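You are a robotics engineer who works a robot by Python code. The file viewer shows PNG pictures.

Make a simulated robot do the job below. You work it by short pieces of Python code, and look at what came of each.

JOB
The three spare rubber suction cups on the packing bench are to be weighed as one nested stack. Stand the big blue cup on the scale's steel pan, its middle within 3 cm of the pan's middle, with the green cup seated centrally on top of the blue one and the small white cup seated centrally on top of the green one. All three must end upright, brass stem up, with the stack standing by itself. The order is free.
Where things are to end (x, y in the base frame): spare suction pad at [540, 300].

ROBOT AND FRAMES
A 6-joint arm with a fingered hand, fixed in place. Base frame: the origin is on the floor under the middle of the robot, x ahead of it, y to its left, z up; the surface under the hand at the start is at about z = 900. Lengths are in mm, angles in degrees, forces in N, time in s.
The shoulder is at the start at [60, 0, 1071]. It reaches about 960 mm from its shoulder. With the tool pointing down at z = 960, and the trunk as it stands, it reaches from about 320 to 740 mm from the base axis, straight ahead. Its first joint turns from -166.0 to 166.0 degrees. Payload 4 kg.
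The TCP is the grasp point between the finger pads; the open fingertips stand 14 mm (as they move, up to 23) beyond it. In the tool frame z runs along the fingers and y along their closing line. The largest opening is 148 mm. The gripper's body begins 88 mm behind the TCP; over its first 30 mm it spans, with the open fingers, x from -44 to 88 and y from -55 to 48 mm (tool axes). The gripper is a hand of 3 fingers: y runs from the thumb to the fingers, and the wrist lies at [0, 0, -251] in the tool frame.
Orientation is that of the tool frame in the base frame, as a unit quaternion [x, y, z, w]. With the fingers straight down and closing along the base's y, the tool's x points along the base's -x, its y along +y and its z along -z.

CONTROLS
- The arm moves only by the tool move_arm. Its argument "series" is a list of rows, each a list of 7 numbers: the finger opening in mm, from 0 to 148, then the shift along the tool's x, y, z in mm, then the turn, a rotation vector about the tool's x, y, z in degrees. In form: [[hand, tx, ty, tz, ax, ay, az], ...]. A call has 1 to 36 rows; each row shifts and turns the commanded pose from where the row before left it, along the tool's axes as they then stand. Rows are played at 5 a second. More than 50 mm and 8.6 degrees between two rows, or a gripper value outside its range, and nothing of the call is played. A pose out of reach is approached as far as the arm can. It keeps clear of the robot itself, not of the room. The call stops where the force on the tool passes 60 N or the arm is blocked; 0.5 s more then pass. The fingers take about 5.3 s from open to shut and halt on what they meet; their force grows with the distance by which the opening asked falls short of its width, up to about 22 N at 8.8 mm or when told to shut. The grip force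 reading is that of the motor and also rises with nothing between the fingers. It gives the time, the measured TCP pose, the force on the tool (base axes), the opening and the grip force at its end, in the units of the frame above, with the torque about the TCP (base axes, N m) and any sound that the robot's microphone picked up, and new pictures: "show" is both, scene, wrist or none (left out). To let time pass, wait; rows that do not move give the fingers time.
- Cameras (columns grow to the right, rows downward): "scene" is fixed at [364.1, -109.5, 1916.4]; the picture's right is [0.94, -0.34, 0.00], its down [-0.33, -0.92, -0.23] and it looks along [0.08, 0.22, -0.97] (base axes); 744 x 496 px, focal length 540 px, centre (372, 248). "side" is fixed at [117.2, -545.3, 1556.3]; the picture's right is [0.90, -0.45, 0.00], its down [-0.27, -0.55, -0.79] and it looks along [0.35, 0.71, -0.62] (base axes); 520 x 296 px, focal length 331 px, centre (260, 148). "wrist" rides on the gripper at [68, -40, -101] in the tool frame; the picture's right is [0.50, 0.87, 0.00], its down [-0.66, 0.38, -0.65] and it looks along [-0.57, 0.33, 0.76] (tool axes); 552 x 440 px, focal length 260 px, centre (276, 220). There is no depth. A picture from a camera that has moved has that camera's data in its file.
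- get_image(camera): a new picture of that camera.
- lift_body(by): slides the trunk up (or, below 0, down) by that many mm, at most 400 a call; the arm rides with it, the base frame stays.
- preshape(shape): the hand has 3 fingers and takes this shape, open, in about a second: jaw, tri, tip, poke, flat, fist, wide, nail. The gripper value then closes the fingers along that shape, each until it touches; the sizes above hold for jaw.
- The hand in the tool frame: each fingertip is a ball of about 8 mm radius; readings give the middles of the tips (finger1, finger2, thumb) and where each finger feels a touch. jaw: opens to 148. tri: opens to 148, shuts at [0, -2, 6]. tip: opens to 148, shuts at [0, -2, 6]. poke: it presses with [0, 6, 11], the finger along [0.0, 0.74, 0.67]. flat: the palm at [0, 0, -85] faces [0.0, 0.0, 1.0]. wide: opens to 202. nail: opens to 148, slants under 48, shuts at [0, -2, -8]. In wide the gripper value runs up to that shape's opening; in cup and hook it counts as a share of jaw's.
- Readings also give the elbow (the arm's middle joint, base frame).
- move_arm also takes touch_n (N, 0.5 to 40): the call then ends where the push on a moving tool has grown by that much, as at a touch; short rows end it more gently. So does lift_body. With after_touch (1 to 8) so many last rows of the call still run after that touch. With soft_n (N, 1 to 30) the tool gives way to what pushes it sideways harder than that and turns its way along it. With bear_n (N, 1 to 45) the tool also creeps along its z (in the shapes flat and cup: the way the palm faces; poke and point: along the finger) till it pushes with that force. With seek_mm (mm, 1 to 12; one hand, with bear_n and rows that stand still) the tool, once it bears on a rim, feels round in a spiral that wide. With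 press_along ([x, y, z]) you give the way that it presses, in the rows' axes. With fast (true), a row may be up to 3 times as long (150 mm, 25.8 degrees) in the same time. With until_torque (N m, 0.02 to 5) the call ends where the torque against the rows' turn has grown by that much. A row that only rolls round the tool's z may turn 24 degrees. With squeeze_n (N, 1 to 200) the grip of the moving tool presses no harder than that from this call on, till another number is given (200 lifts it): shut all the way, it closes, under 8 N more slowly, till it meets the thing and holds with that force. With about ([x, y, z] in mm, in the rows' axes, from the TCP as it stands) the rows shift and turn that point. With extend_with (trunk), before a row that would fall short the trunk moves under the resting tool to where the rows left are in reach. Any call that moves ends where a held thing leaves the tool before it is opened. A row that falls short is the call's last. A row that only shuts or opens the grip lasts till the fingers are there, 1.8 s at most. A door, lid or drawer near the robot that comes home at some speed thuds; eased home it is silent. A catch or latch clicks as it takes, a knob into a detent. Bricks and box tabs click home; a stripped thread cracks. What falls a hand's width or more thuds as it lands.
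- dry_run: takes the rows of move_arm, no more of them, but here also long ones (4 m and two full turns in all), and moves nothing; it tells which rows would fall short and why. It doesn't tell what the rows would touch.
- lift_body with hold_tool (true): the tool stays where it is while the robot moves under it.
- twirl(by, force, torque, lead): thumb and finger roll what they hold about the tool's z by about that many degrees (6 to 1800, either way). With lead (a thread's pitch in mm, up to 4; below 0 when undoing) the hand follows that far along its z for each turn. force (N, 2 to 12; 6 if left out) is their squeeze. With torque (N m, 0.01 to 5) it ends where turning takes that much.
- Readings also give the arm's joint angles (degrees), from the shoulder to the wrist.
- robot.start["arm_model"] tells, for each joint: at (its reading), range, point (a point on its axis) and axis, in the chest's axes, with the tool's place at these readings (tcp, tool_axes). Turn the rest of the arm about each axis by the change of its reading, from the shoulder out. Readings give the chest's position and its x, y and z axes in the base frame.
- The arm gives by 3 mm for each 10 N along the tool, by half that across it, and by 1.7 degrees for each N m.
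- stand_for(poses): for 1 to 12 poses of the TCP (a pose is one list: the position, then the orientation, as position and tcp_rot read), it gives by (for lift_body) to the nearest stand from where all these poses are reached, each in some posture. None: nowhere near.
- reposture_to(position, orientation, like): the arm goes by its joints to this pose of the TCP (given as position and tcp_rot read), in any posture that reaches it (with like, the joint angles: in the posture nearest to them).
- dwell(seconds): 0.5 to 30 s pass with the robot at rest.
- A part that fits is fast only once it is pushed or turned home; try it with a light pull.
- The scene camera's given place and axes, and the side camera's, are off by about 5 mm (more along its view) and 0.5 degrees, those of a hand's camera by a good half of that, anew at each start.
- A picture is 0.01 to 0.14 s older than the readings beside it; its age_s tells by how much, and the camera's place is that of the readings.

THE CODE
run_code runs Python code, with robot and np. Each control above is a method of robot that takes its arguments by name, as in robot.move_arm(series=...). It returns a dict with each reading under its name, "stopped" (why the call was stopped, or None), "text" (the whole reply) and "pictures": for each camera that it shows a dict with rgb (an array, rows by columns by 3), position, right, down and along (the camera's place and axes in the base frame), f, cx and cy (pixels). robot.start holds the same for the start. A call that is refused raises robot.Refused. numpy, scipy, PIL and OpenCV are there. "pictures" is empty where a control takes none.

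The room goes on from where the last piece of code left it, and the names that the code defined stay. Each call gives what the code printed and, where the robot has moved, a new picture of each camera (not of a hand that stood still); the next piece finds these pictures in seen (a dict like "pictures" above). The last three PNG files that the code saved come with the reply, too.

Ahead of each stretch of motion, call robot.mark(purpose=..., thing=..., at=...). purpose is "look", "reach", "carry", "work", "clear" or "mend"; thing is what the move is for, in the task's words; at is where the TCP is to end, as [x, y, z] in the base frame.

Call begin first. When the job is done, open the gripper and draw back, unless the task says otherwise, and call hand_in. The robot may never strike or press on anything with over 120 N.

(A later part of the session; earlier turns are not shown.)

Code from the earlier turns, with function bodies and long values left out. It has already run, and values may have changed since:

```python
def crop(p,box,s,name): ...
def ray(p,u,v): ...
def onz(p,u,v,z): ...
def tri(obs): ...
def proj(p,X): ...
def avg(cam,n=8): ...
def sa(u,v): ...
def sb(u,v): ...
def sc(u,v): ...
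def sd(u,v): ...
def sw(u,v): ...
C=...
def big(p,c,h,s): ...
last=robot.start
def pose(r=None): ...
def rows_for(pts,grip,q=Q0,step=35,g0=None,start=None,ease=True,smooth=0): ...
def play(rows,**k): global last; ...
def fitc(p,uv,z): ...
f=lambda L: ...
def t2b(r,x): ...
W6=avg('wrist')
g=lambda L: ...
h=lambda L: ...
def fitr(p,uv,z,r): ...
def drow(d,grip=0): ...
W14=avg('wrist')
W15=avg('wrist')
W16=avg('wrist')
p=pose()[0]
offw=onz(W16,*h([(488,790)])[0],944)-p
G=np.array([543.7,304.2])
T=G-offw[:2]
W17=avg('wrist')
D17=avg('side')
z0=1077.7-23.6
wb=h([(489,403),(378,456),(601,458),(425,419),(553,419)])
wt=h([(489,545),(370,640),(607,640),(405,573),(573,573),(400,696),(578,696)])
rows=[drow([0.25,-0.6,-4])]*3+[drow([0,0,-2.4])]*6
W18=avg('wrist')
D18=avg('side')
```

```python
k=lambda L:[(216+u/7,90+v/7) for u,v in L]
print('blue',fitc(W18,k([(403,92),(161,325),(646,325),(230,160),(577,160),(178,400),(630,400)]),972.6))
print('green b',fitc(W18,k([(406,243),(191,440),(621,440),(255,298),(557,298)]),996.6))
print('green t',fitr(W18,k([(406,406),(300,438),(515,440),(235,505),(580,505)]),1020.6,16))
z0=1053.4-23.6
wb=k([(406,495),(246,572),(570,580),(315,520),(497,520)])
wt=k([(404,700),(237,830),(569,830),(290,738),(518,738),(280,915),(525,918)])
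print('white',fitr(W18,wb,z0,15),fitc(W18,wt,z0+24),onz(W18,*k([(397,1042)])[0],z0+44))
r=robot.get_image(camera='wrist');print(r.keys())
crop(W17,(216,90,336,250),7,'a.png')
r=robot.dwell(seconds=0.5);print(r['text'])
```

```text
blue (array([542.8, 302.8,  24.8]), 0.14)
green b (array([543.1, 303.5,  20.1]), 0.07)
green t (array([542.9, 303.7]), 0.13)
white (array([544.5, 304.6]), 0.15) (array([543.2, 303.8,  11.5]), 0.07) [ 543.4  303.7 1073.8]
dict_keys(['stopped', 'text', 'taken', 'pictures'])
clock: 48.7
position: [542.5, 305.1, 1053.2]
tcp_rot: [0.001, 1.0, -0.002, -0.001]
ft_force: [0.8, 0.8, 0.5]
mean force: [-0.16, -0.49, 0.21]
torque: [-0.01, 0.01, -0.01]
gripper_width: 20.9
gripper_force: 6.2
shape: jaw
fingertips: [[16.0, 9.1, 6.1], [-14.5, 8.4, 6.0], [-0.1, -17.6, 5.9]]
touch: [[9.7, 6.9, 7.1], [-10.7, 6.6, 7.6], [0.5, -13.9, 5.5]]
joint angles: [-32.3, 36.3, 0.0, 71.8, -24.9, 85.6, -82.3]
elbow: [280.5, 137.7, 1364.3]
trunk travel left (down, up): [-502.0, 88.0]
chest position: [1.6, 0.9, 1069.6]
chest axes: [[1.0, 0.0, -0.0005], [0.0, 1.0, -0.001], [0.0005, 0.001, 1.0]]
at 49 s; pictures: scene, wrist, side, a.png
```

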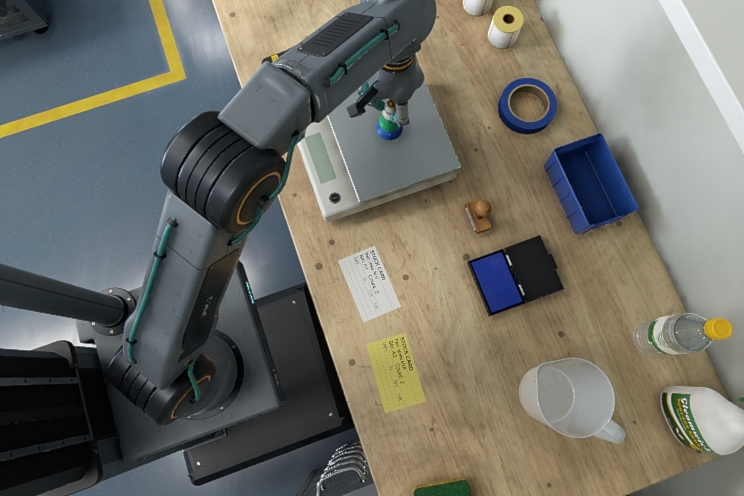

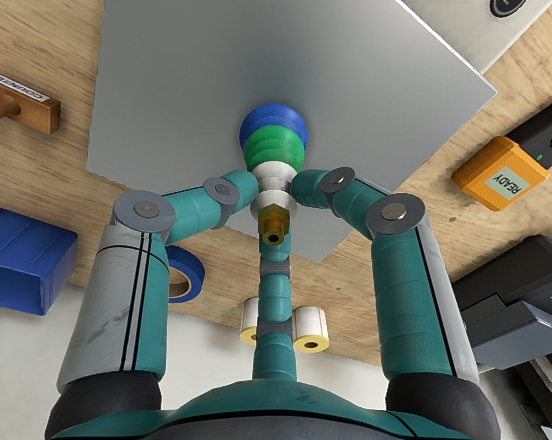

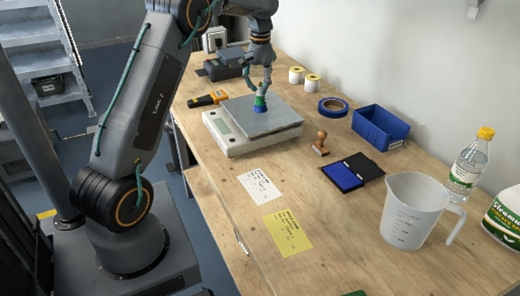

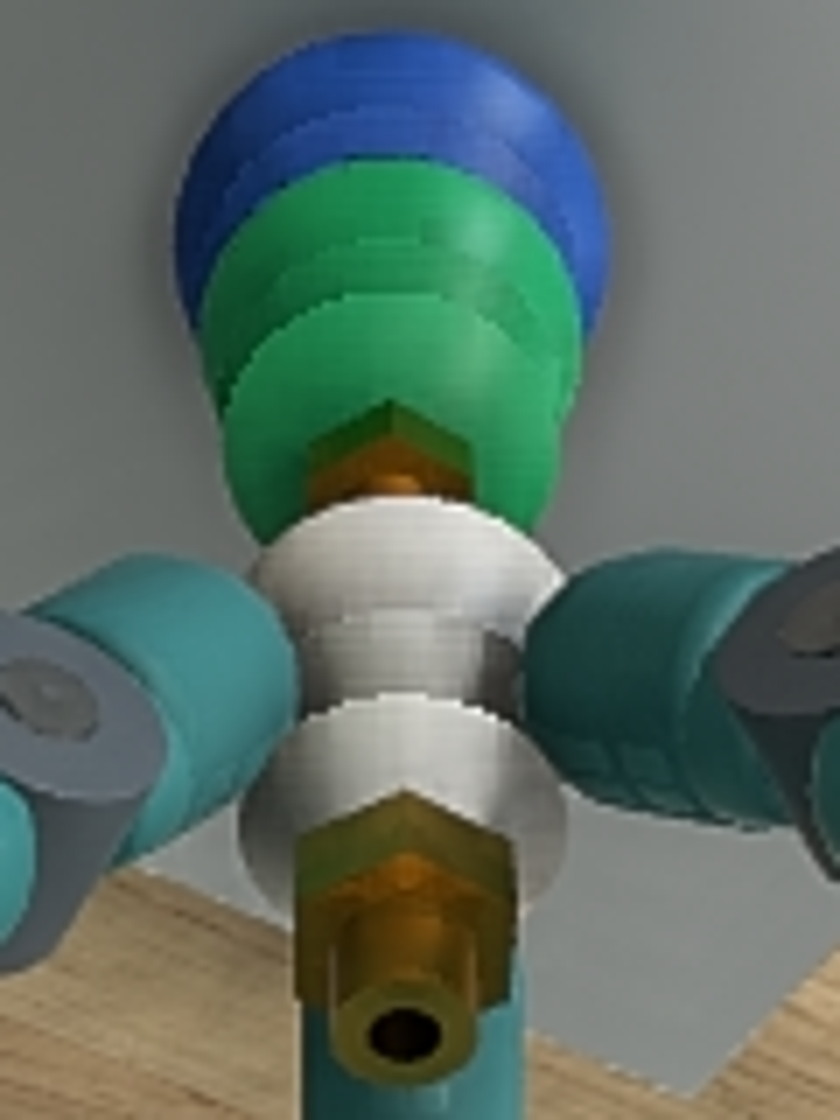

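```python
rows=[drow([-0.45,-0.45,-0.5])]*2+[drow([0,0,-1.1])]*11
play(rows,touch_n=2,show='wrist')
W19=avg('wrist');L19=last;D19=avg('side')
crop(W19,(216,90,336,250),7,'a.png')
crop(D19,(230,60,290,120),14,'b.png')
```

```text
clock: 50.7
position: [542.2, 305.3, 1048.1]
tcp_rot: [0.001, 1.0, -0.002, -0.001]
ft_force: [-1.0, 0.4, 0.9]
torque: [0.01, 0.01, -0.03]
gripper_width: 20.9
gripper_force: 5.8
shape: jaw
fingertips: [[16.0, 9.1, 6.1], [-14.5, 8.4, 6.0], [-0.1, -17.6, 5.9]]
touch: [[10.9, 7.0, 6.2], [-10.4, 6.8, 5.8], [0.1, -12.7, 6.3]]
joint angles: [-32.3, 36.3, 0.0, 72.6, -24.5, 84.6, -82.0]
elbow: [280.5, 137.7, 1364.3]
joints allow a turn about the tool's z of: [250.0, -90.0]
trunk travel left (down, up): [-502.0, 88.0]
chest position: [1.4, 0.9, 1069.6]
chest axes: [[1.0, 0.0, -0.0004], [0.0, 1.0, -0.001], [0.0004, 0.001, 1.0]]
stopped in row 7: the force on the tool changed by as much as was asked; the commanded pose now lies on the row's line, as far along as the tool got
wrist 1.6336160518225735
side 0.8179725398475398
at 51 s; pictures: scene, wrist, side, a.png, b.png
```

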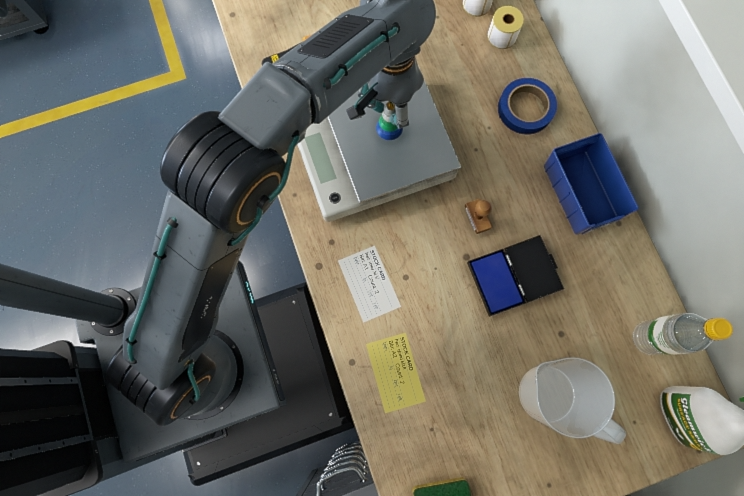

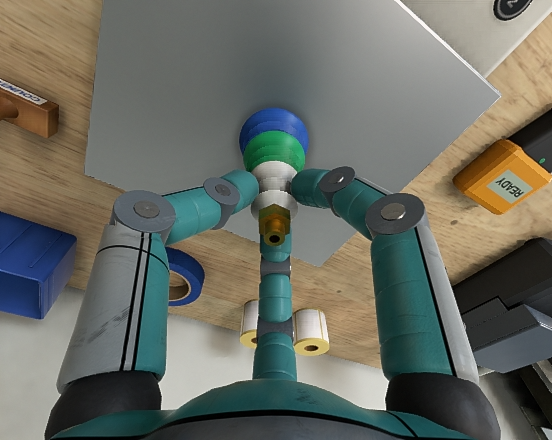

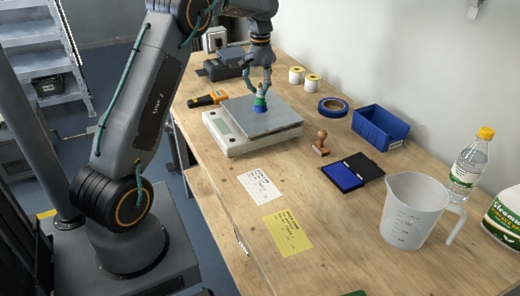

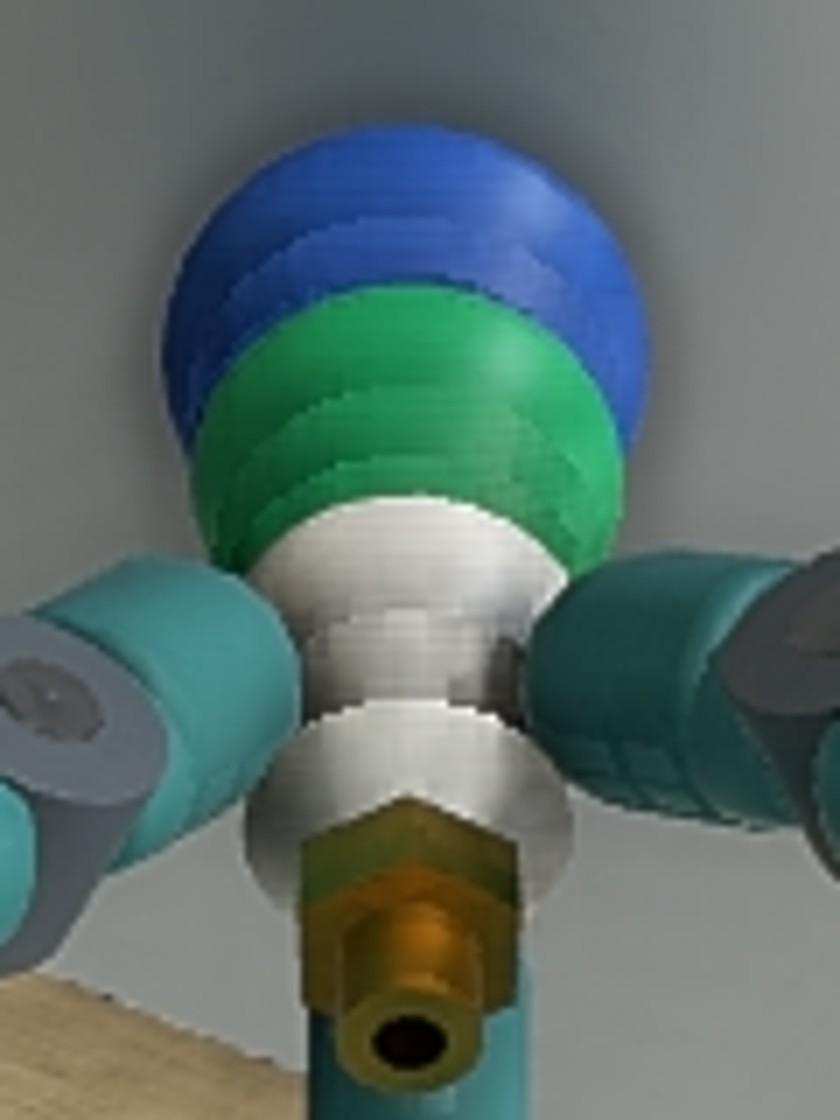

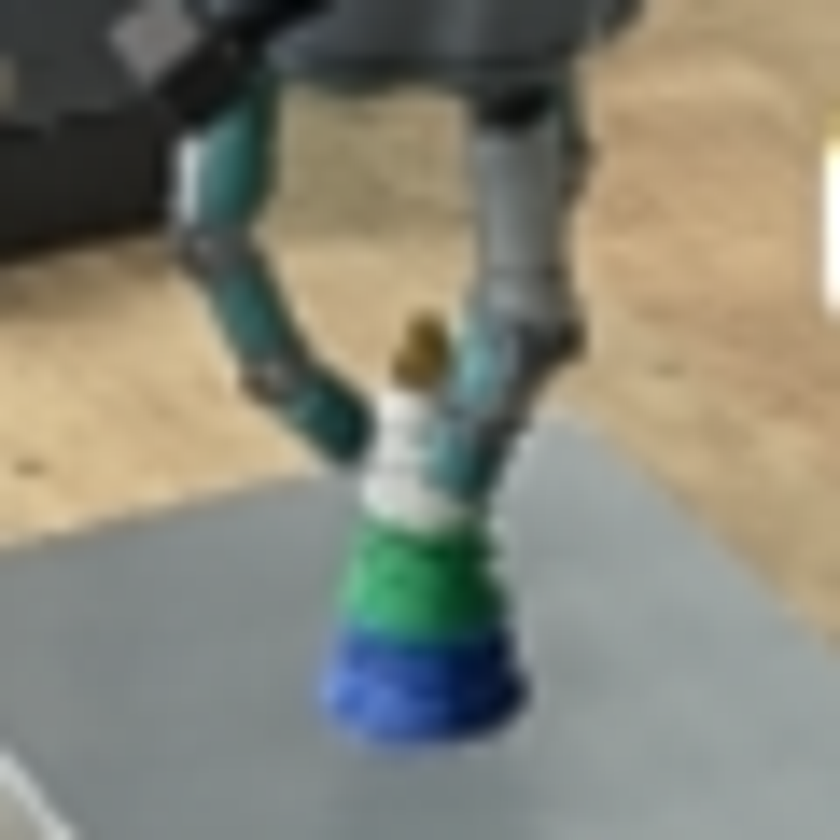

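```python
print('blue',fitc(W19,k([(405,123),(160,355),(651,355),(230,190),(580,190),(178,435),(634,435)]),972.6))
print('green b',fitc(W19,k([(408,284),(190,485),(626,485),(255,338),(560,338)]),996.6))
print('green t',fitr(W19,k([(408,456),(300,485),(515,487),(240,545)]),1020.6,16))
z0=1048.1-23.6
wb=k([(407,494),(246,572),(570,575),(315,519),(497,517)])
wt=k([(409,698),(243,830),(575,830),(295,736),(523,738),(290,915),(530,916)])
print('white',fitr(W19,wb,z0,15),fitc(W19,wt,z0+24),onz(W19,*k([(409,1042)])[0],z0+44))
# nut heights from the blue cup on the pan
def z_at(p,uv,c,r):
    o,d=ray(p,*uv);e=o[:2]-c
    a=d[:2]@d[:2];b=2*e@d[:2];cc=e@e-r*r
    t=(-b-np.sqrt(b*b-4*a*cc))/2/a;return o[2]+t*d[2]
c=np.array([543.3,303.4])
print('nut w',np.linalg.norm(onz(W6,*g([(430,500)])[0],1008)-onz(W6,*g([(560,500)])[0],1008)))
for r_ in (8,8.5):print([z_at(W6,uv,c,r_)-972.8 for uv in g([(496,415),(496,453)])])
crop(W14,(500,385,552,440),16,'a.png')
crop(W15,(216,130,336,250),8,'b.png')
```

```text
blue (array([543.8, 302.6,  24.8]), 0.12)
green b (array([544.6, 303.5,  20.1]), 0.07)
green t (array([544.5, 303.8]), 0.13)
white (array([544.6, 303.8]), 0.14) (array([543.4, 303.3,  11.5]), 0.1) [ 543.7  303.7 1068.5]
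nut w 15.194315132716321
[np.float64(29.23070825116463), np.float64(36.198887235509915)]
[np.float64(29.888870538413244), np.float64(36.80934779493748)]
at 51 s; pictures: a.png, b.png
```

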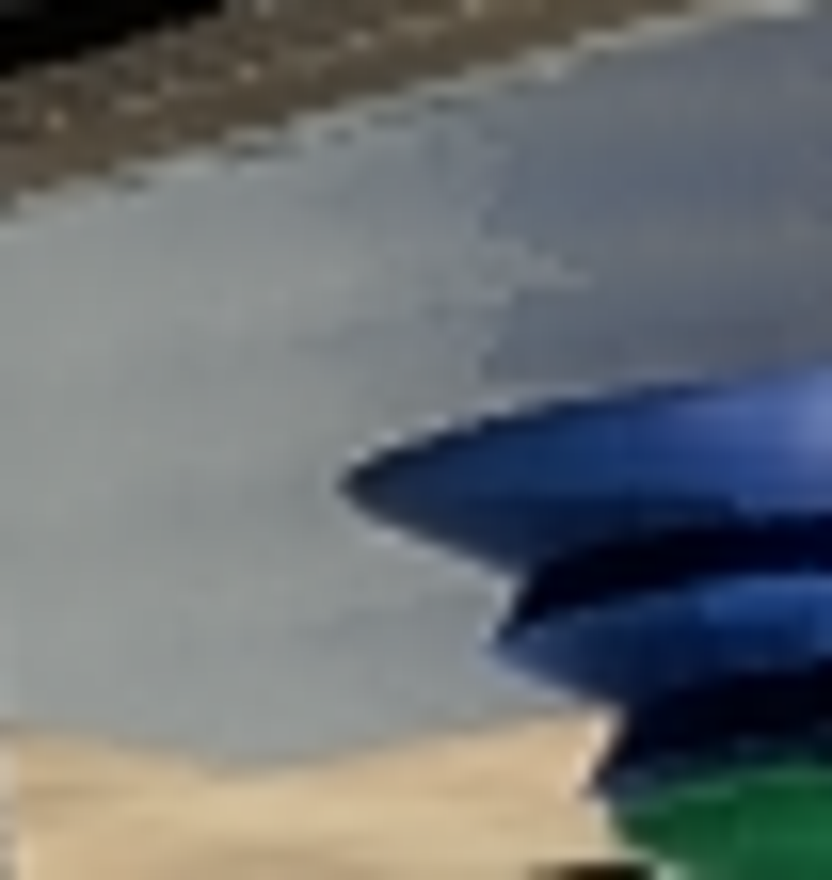

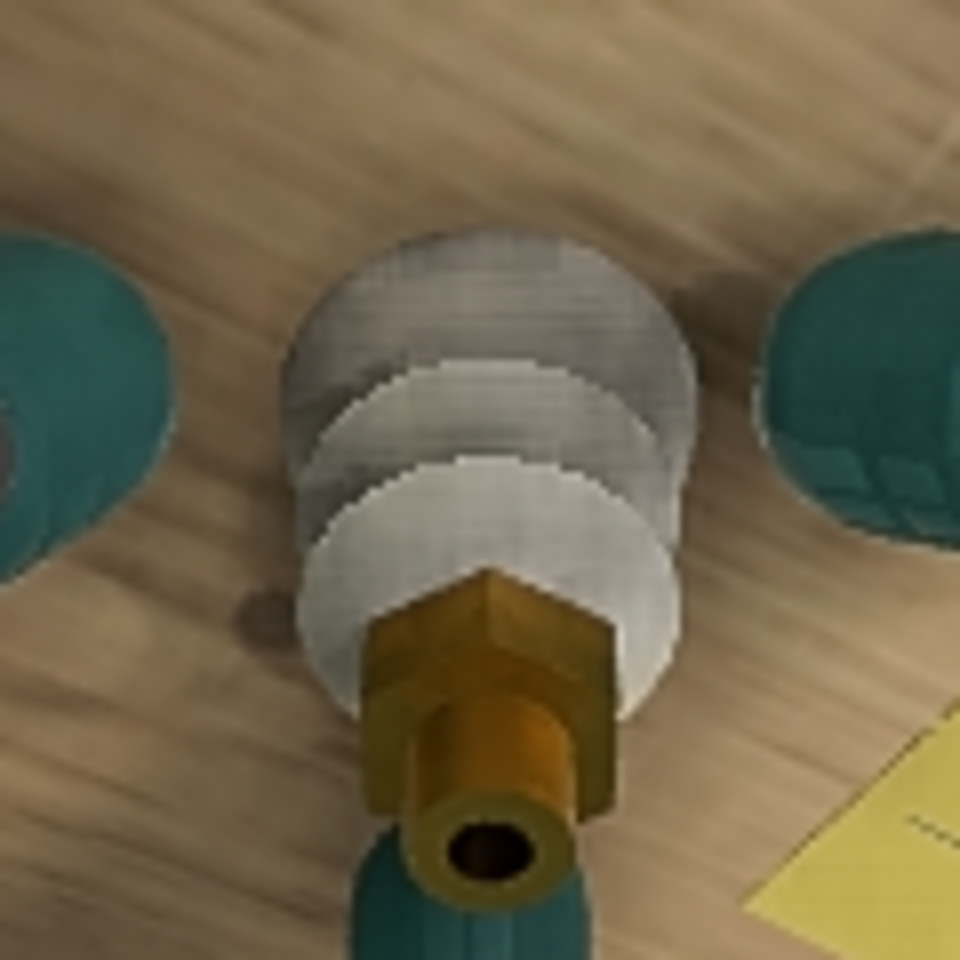

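```python
p=pose()[0]
robot.mark(purpose="work",thing="small white cup",at=[p[0],p[1],1046])
rows=[drow([-0.25,-0.2,-0.6])]*2+[drow([0,0,-0.7])]*6
play(rows,touch_n=4,show='wrist')
W20=avg('wrist');L20=last;D20=avg('side')
crop(W20,(216,90,336,250),7,'a.png')
crop(D20,(230,60,290,120),14,'b.png')
```

```text
clock: 52.6
position: [541.1, 305.2, 1047.6]
tcp_rot: [0.001, 1.0, -0.002, -0.001]
ft_force: [0.9, -0.2, 2.2]
torque: [0.01, 0.04, 0.02]
gripper_width: 21.0
gripper_force: 7.8
shape: jaw
fingertips: [[15.9, 9.2, 6.0], [-14.5, 8.4, 6.0], [0.2, -18.2, 4.9]]
touch: [[10.2, 6.7, 6.9], [-11.0, 7.0, 5.8], [0.0, -13.2, 5.5]]
joint angles: [-32.3, 36.1, 0.0, 73.0, -24.4, 84.2, -81.9]
elbow: [281.4, 139.5, 1366.7]
joints allow a turn about the tool's z of: [250.0, -90.0]
trunk travel left (down, up): [-502.0, 88.0]
chest position: [1.5, 0.9, 1069.6]
chest axes: [[1.0, 0.0, -0.0004], [0.0, 1.0, -0.001], [0.0004, 0.001, 1.0]]
stopped in row 7: the force on the tool changed by as much as was asked; the commanded pose now lies on the row's line, as far along as the tool got
wrist 5.867904589371981
side 0.8205821205821205
at 53 s; pictures: scene, wrist, side, a.png, b.png
```

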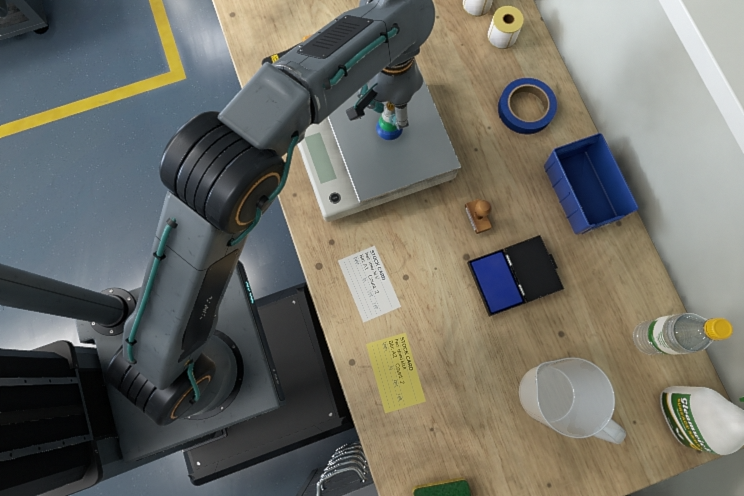

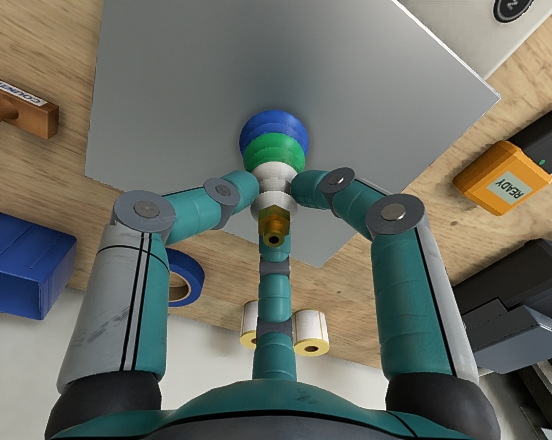

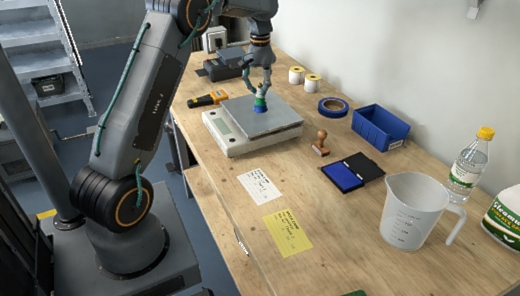

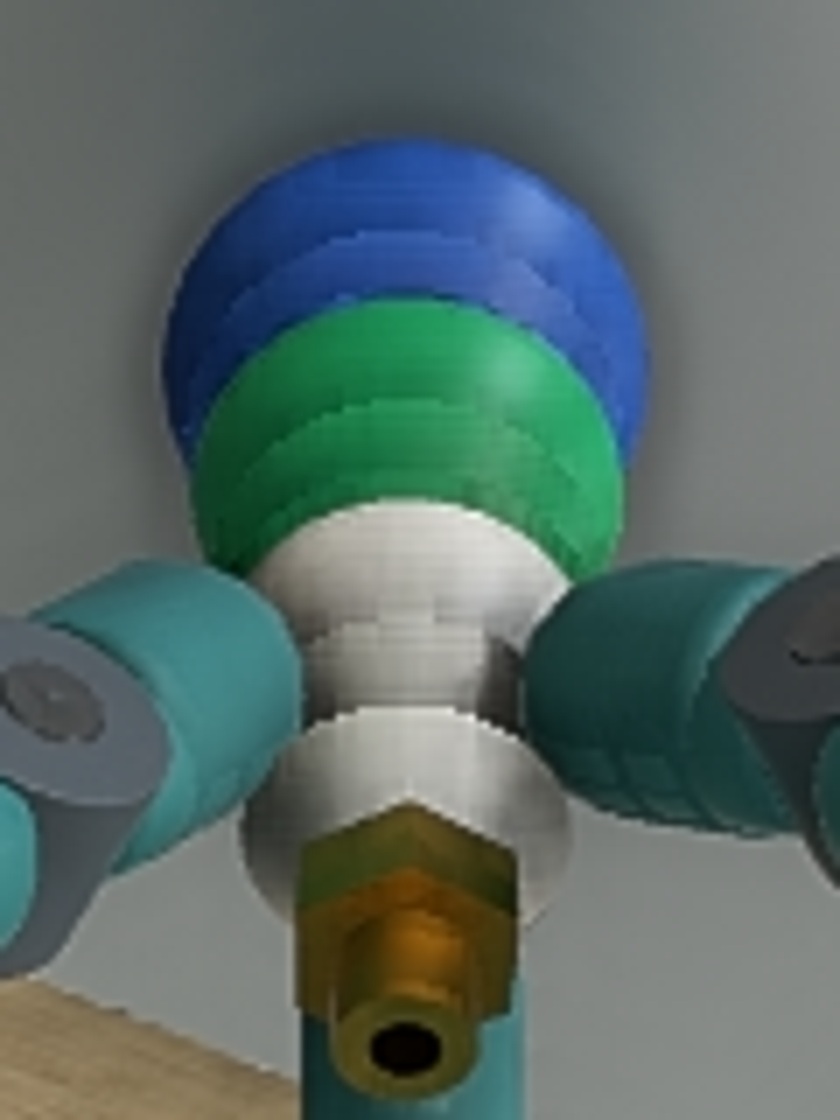

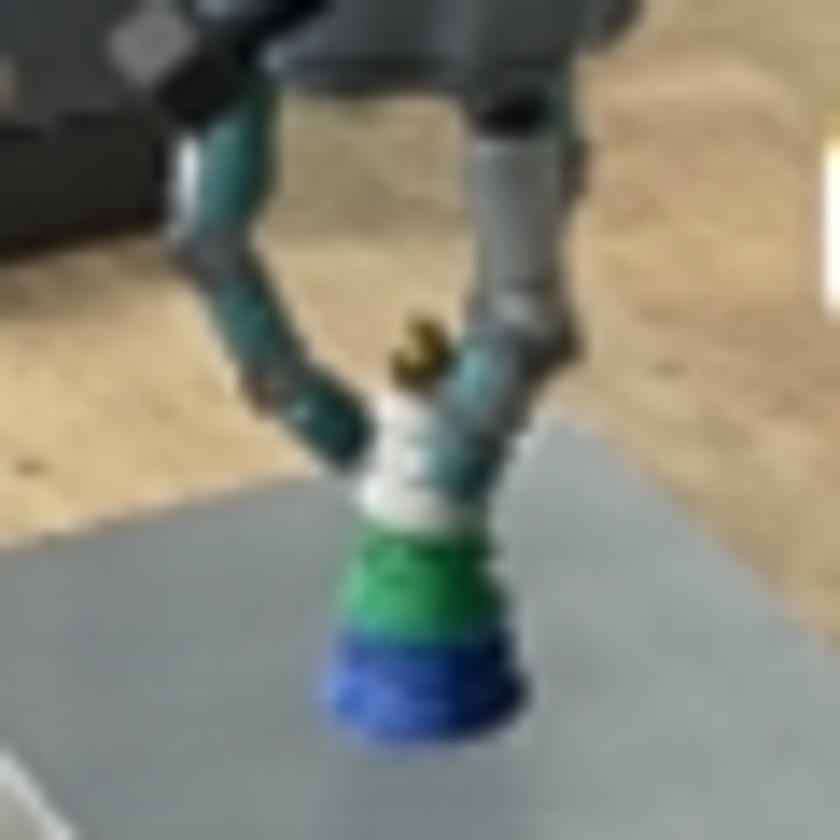

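```python
p=pose()[0]
robot.mark(purpose="clear",thing="small white cup",at=[p[0],p[1],1180])
play([[56,0,0,0,0,0,0]],show='wrist')
W21=avg('wrist');L21=last;D21=avg('side')
crop(W21,(216,90,336,250),7,'a.png')
crop(D21,(230,60,290,120),14,'b.png')
```

```text
clock: 53.7
position: [541.3, 305.2, 1047.1]
tcp_rot: [0.001, 1.0, -0.002, -0.001]
ft_force: [0.5, 0.2, -0.1]
mean force: [-0.17, -0.07, 0.7]
torque: [0.0, -0.03, 0.01]
gripper_width: 55.8
gripper_force: 0.1
shape: jaw
fingertips: [[30.7, 18.4, 6.2], [-30.0, 17.9, 5.6], [0.3, -35.9, 5.9]]
joint angles: [-32.3, 36.1, 0.0, 73.1, -24.4, 84.1, -81.8]
elbow: [281.4, 139.5, 1366.7]
joints allow a turn about the tool's z of: [250.0, -90.0]
trunk travel left (down, up): [-502.0, 88.0]
chest position: [1.6, 0.9, 1069.6]
chest axes: [[1.0, 0.0, -0.0005], [0.0, 1.0, -0.001], [0.0005, 0.001, 1.0]]
wrist 8.270045564339043
side 0.8189600658350659
at 54 s; pictures: scene, wrist, side, a.png, b.png
```

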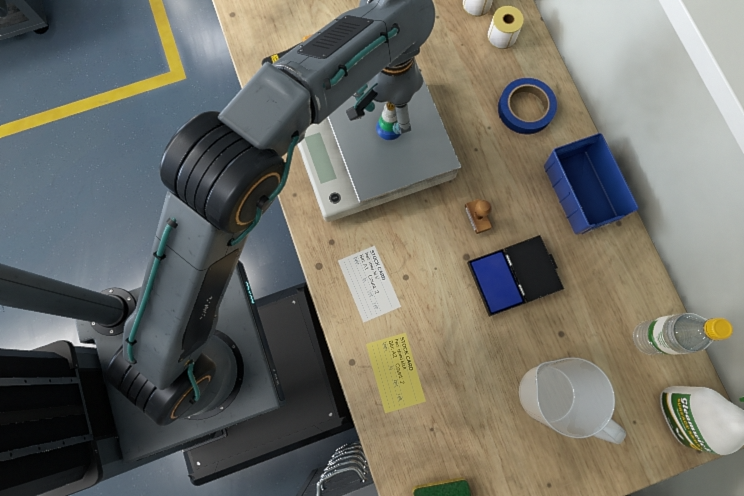

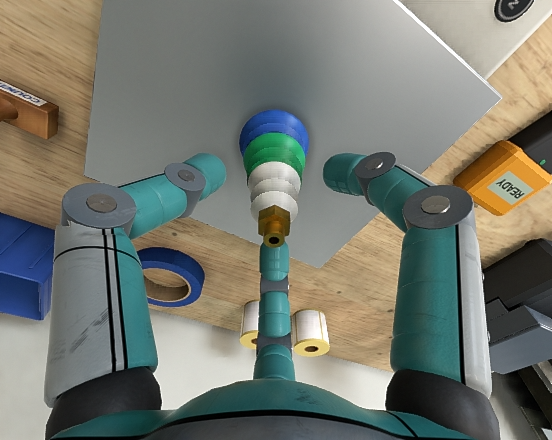

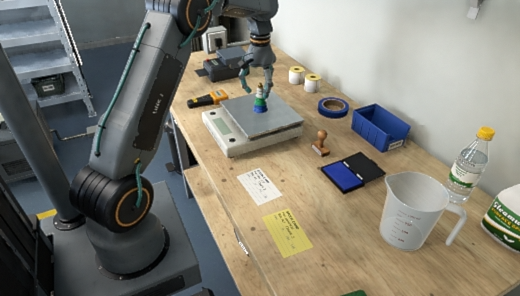

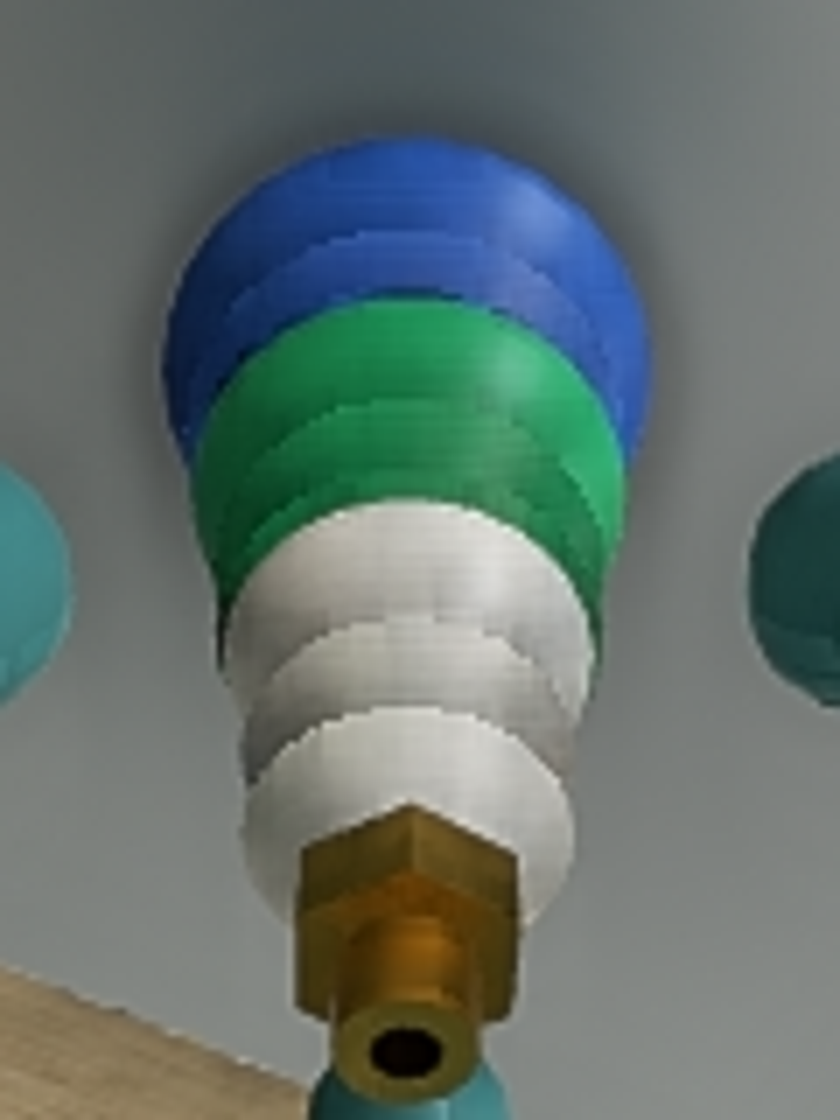

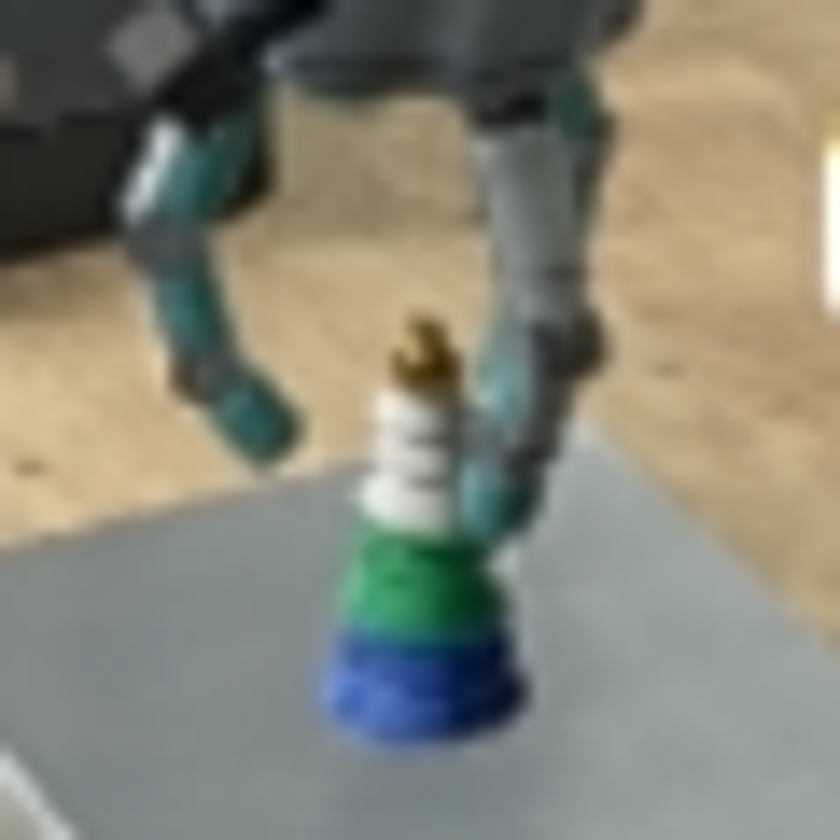

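```python
p=pose()[0]
robot.mark(purpose="clear",thing="nested stack of suction cups",at=[490,320,1210])
play(rows_for([[p[0],p[1],1140],[490,320,1210]],110,step=32,smooth=40),show='both')
W22=avg('wrist');D22=avg('side');S22=avg('scene')
crop(D22,(230,60,290,120),14,'a.png')
crop(S22,(360,85,420,145),14,'b.png')
u,v=proj(W22,[543,303,1020]);print(u,v)
crop(W22,(int(u)-60,int(v)-60,int(u)+60,int(v)+60),7,'c.png')
```

```text
clock: 55.9
position: [489.9, 318.7, 1208.8]
tcp_rot: [0.0, 1.0, -0.001, 0.003]
ft_force: [-0.1, -0.1, 0.2]
torque: [-0.01, 0.0, 0.0]
gripper_width: 106.1
gripper_force: 0.1
shape: jaw
fingertips: [[55.2, 32.2, 6.2], [-53.7, 31.3, 5.8], [0.2, -63.1, 6.1]]
joint angles: [-36.6, 29.4, 0.0, 55.1, -39.4, 117.1, -92.7]
elbow: [243.4, 131.4, 1395.6]
joints allow a turn about the tool's z of: [260.0, -80.0]
trunk travel left (down, up): [-502.0, 88.0]
chest position: [1.4, 0.9, 1069.6]
chest axes: [[1.0, 0.0, -0.0003], [0.0, 1.0, -0.0011], [0.0003, 0.0011, 1.0]]
wrist 16.571258783487043
side 0.818953568953569
scene 0.7991151433691757
241.97682848438257 131.16391582999276
at 56 s; pictures: scene, wrist, side, a.png, b.png, c.png
```

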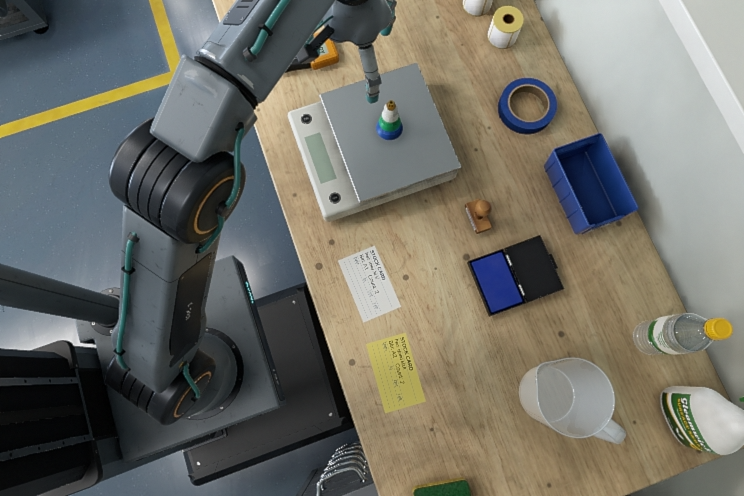

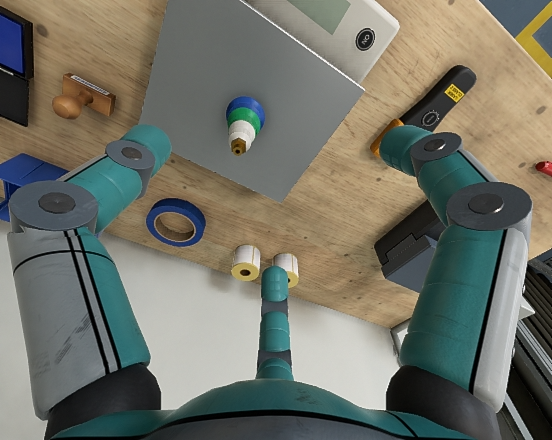

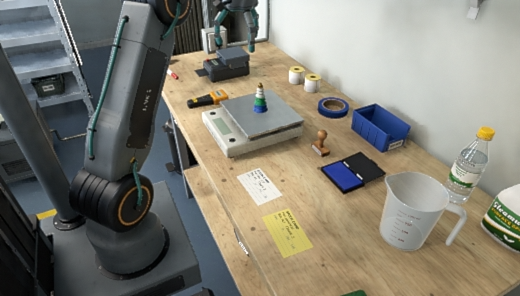

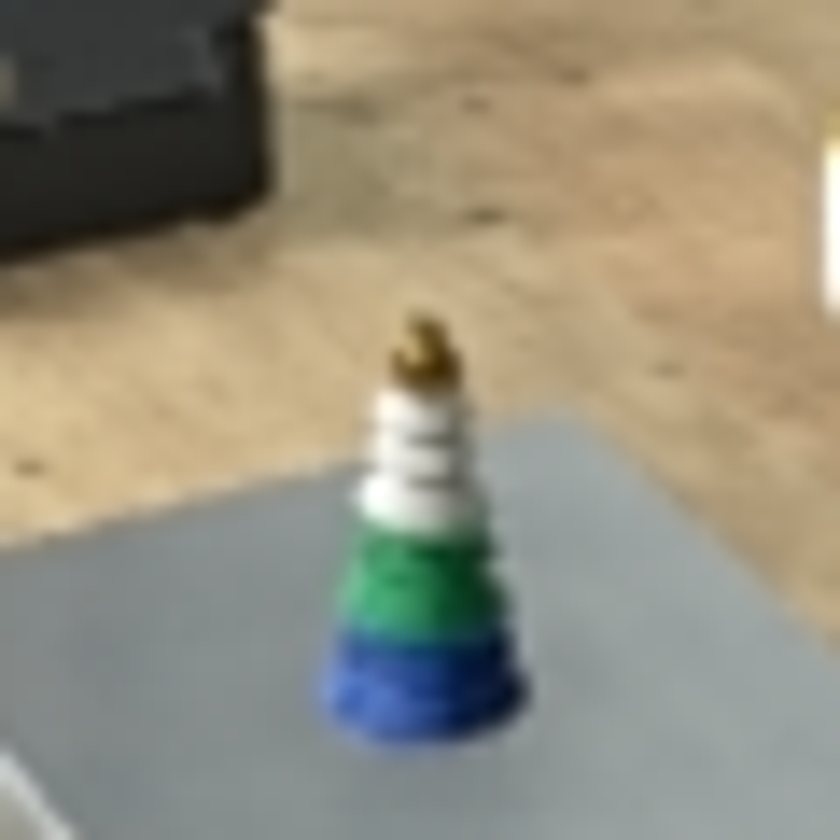

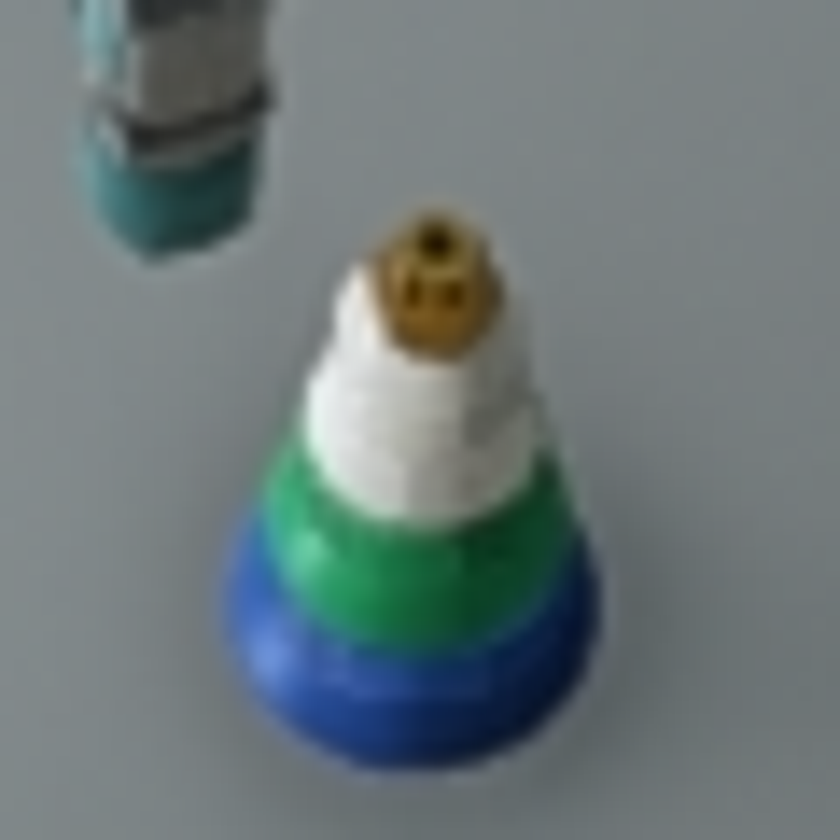

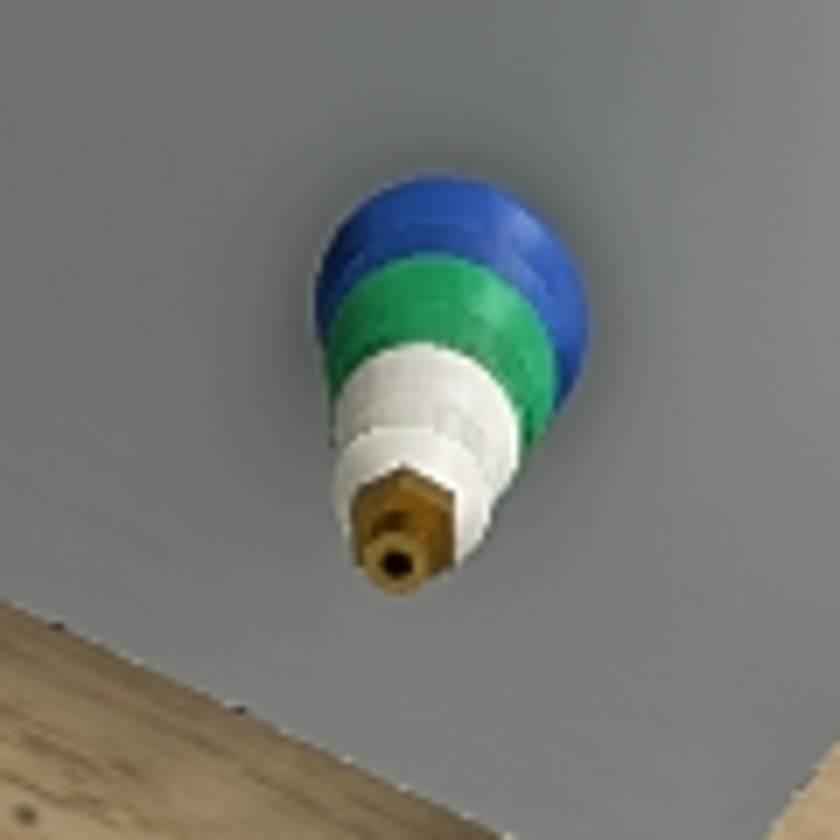

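```python
m=lambda L:[(360+u/14,85+v/14) for u,v in L]
pan=np.mean([onz(*c[0],972.6) for c in C],0)
cb=fitc(S22,m([(221,610),(602,600),(412,774),(280,725),(548,718)]),972.6)
print('pan',pan,'blue',cb,'top',onz(S22,*m([(436,243)])[0],1067))
print('green',fitc(S22,m([(262,515),(578,510),(420,655),(310,613),(532,610)]),997))
print('white',fitc(S22,m([(303,420),(546,415),(424,528),(340,497),(510,494)]),1023))
```

```text
pan [546.4 303.4 972.6] blue (array([548.2, 308.8,  25.8]), 0.12) top [ 548.9  310.2 1067. ]
green (array([548.9, 309.4,  20.9]), 0.1)
white (array([548.6, 309.5,  15.7]), 0.09)
at 56 s; pictures: none, as the robot has not moved
```

Request:
hand_in()

```text
Handed in.
```

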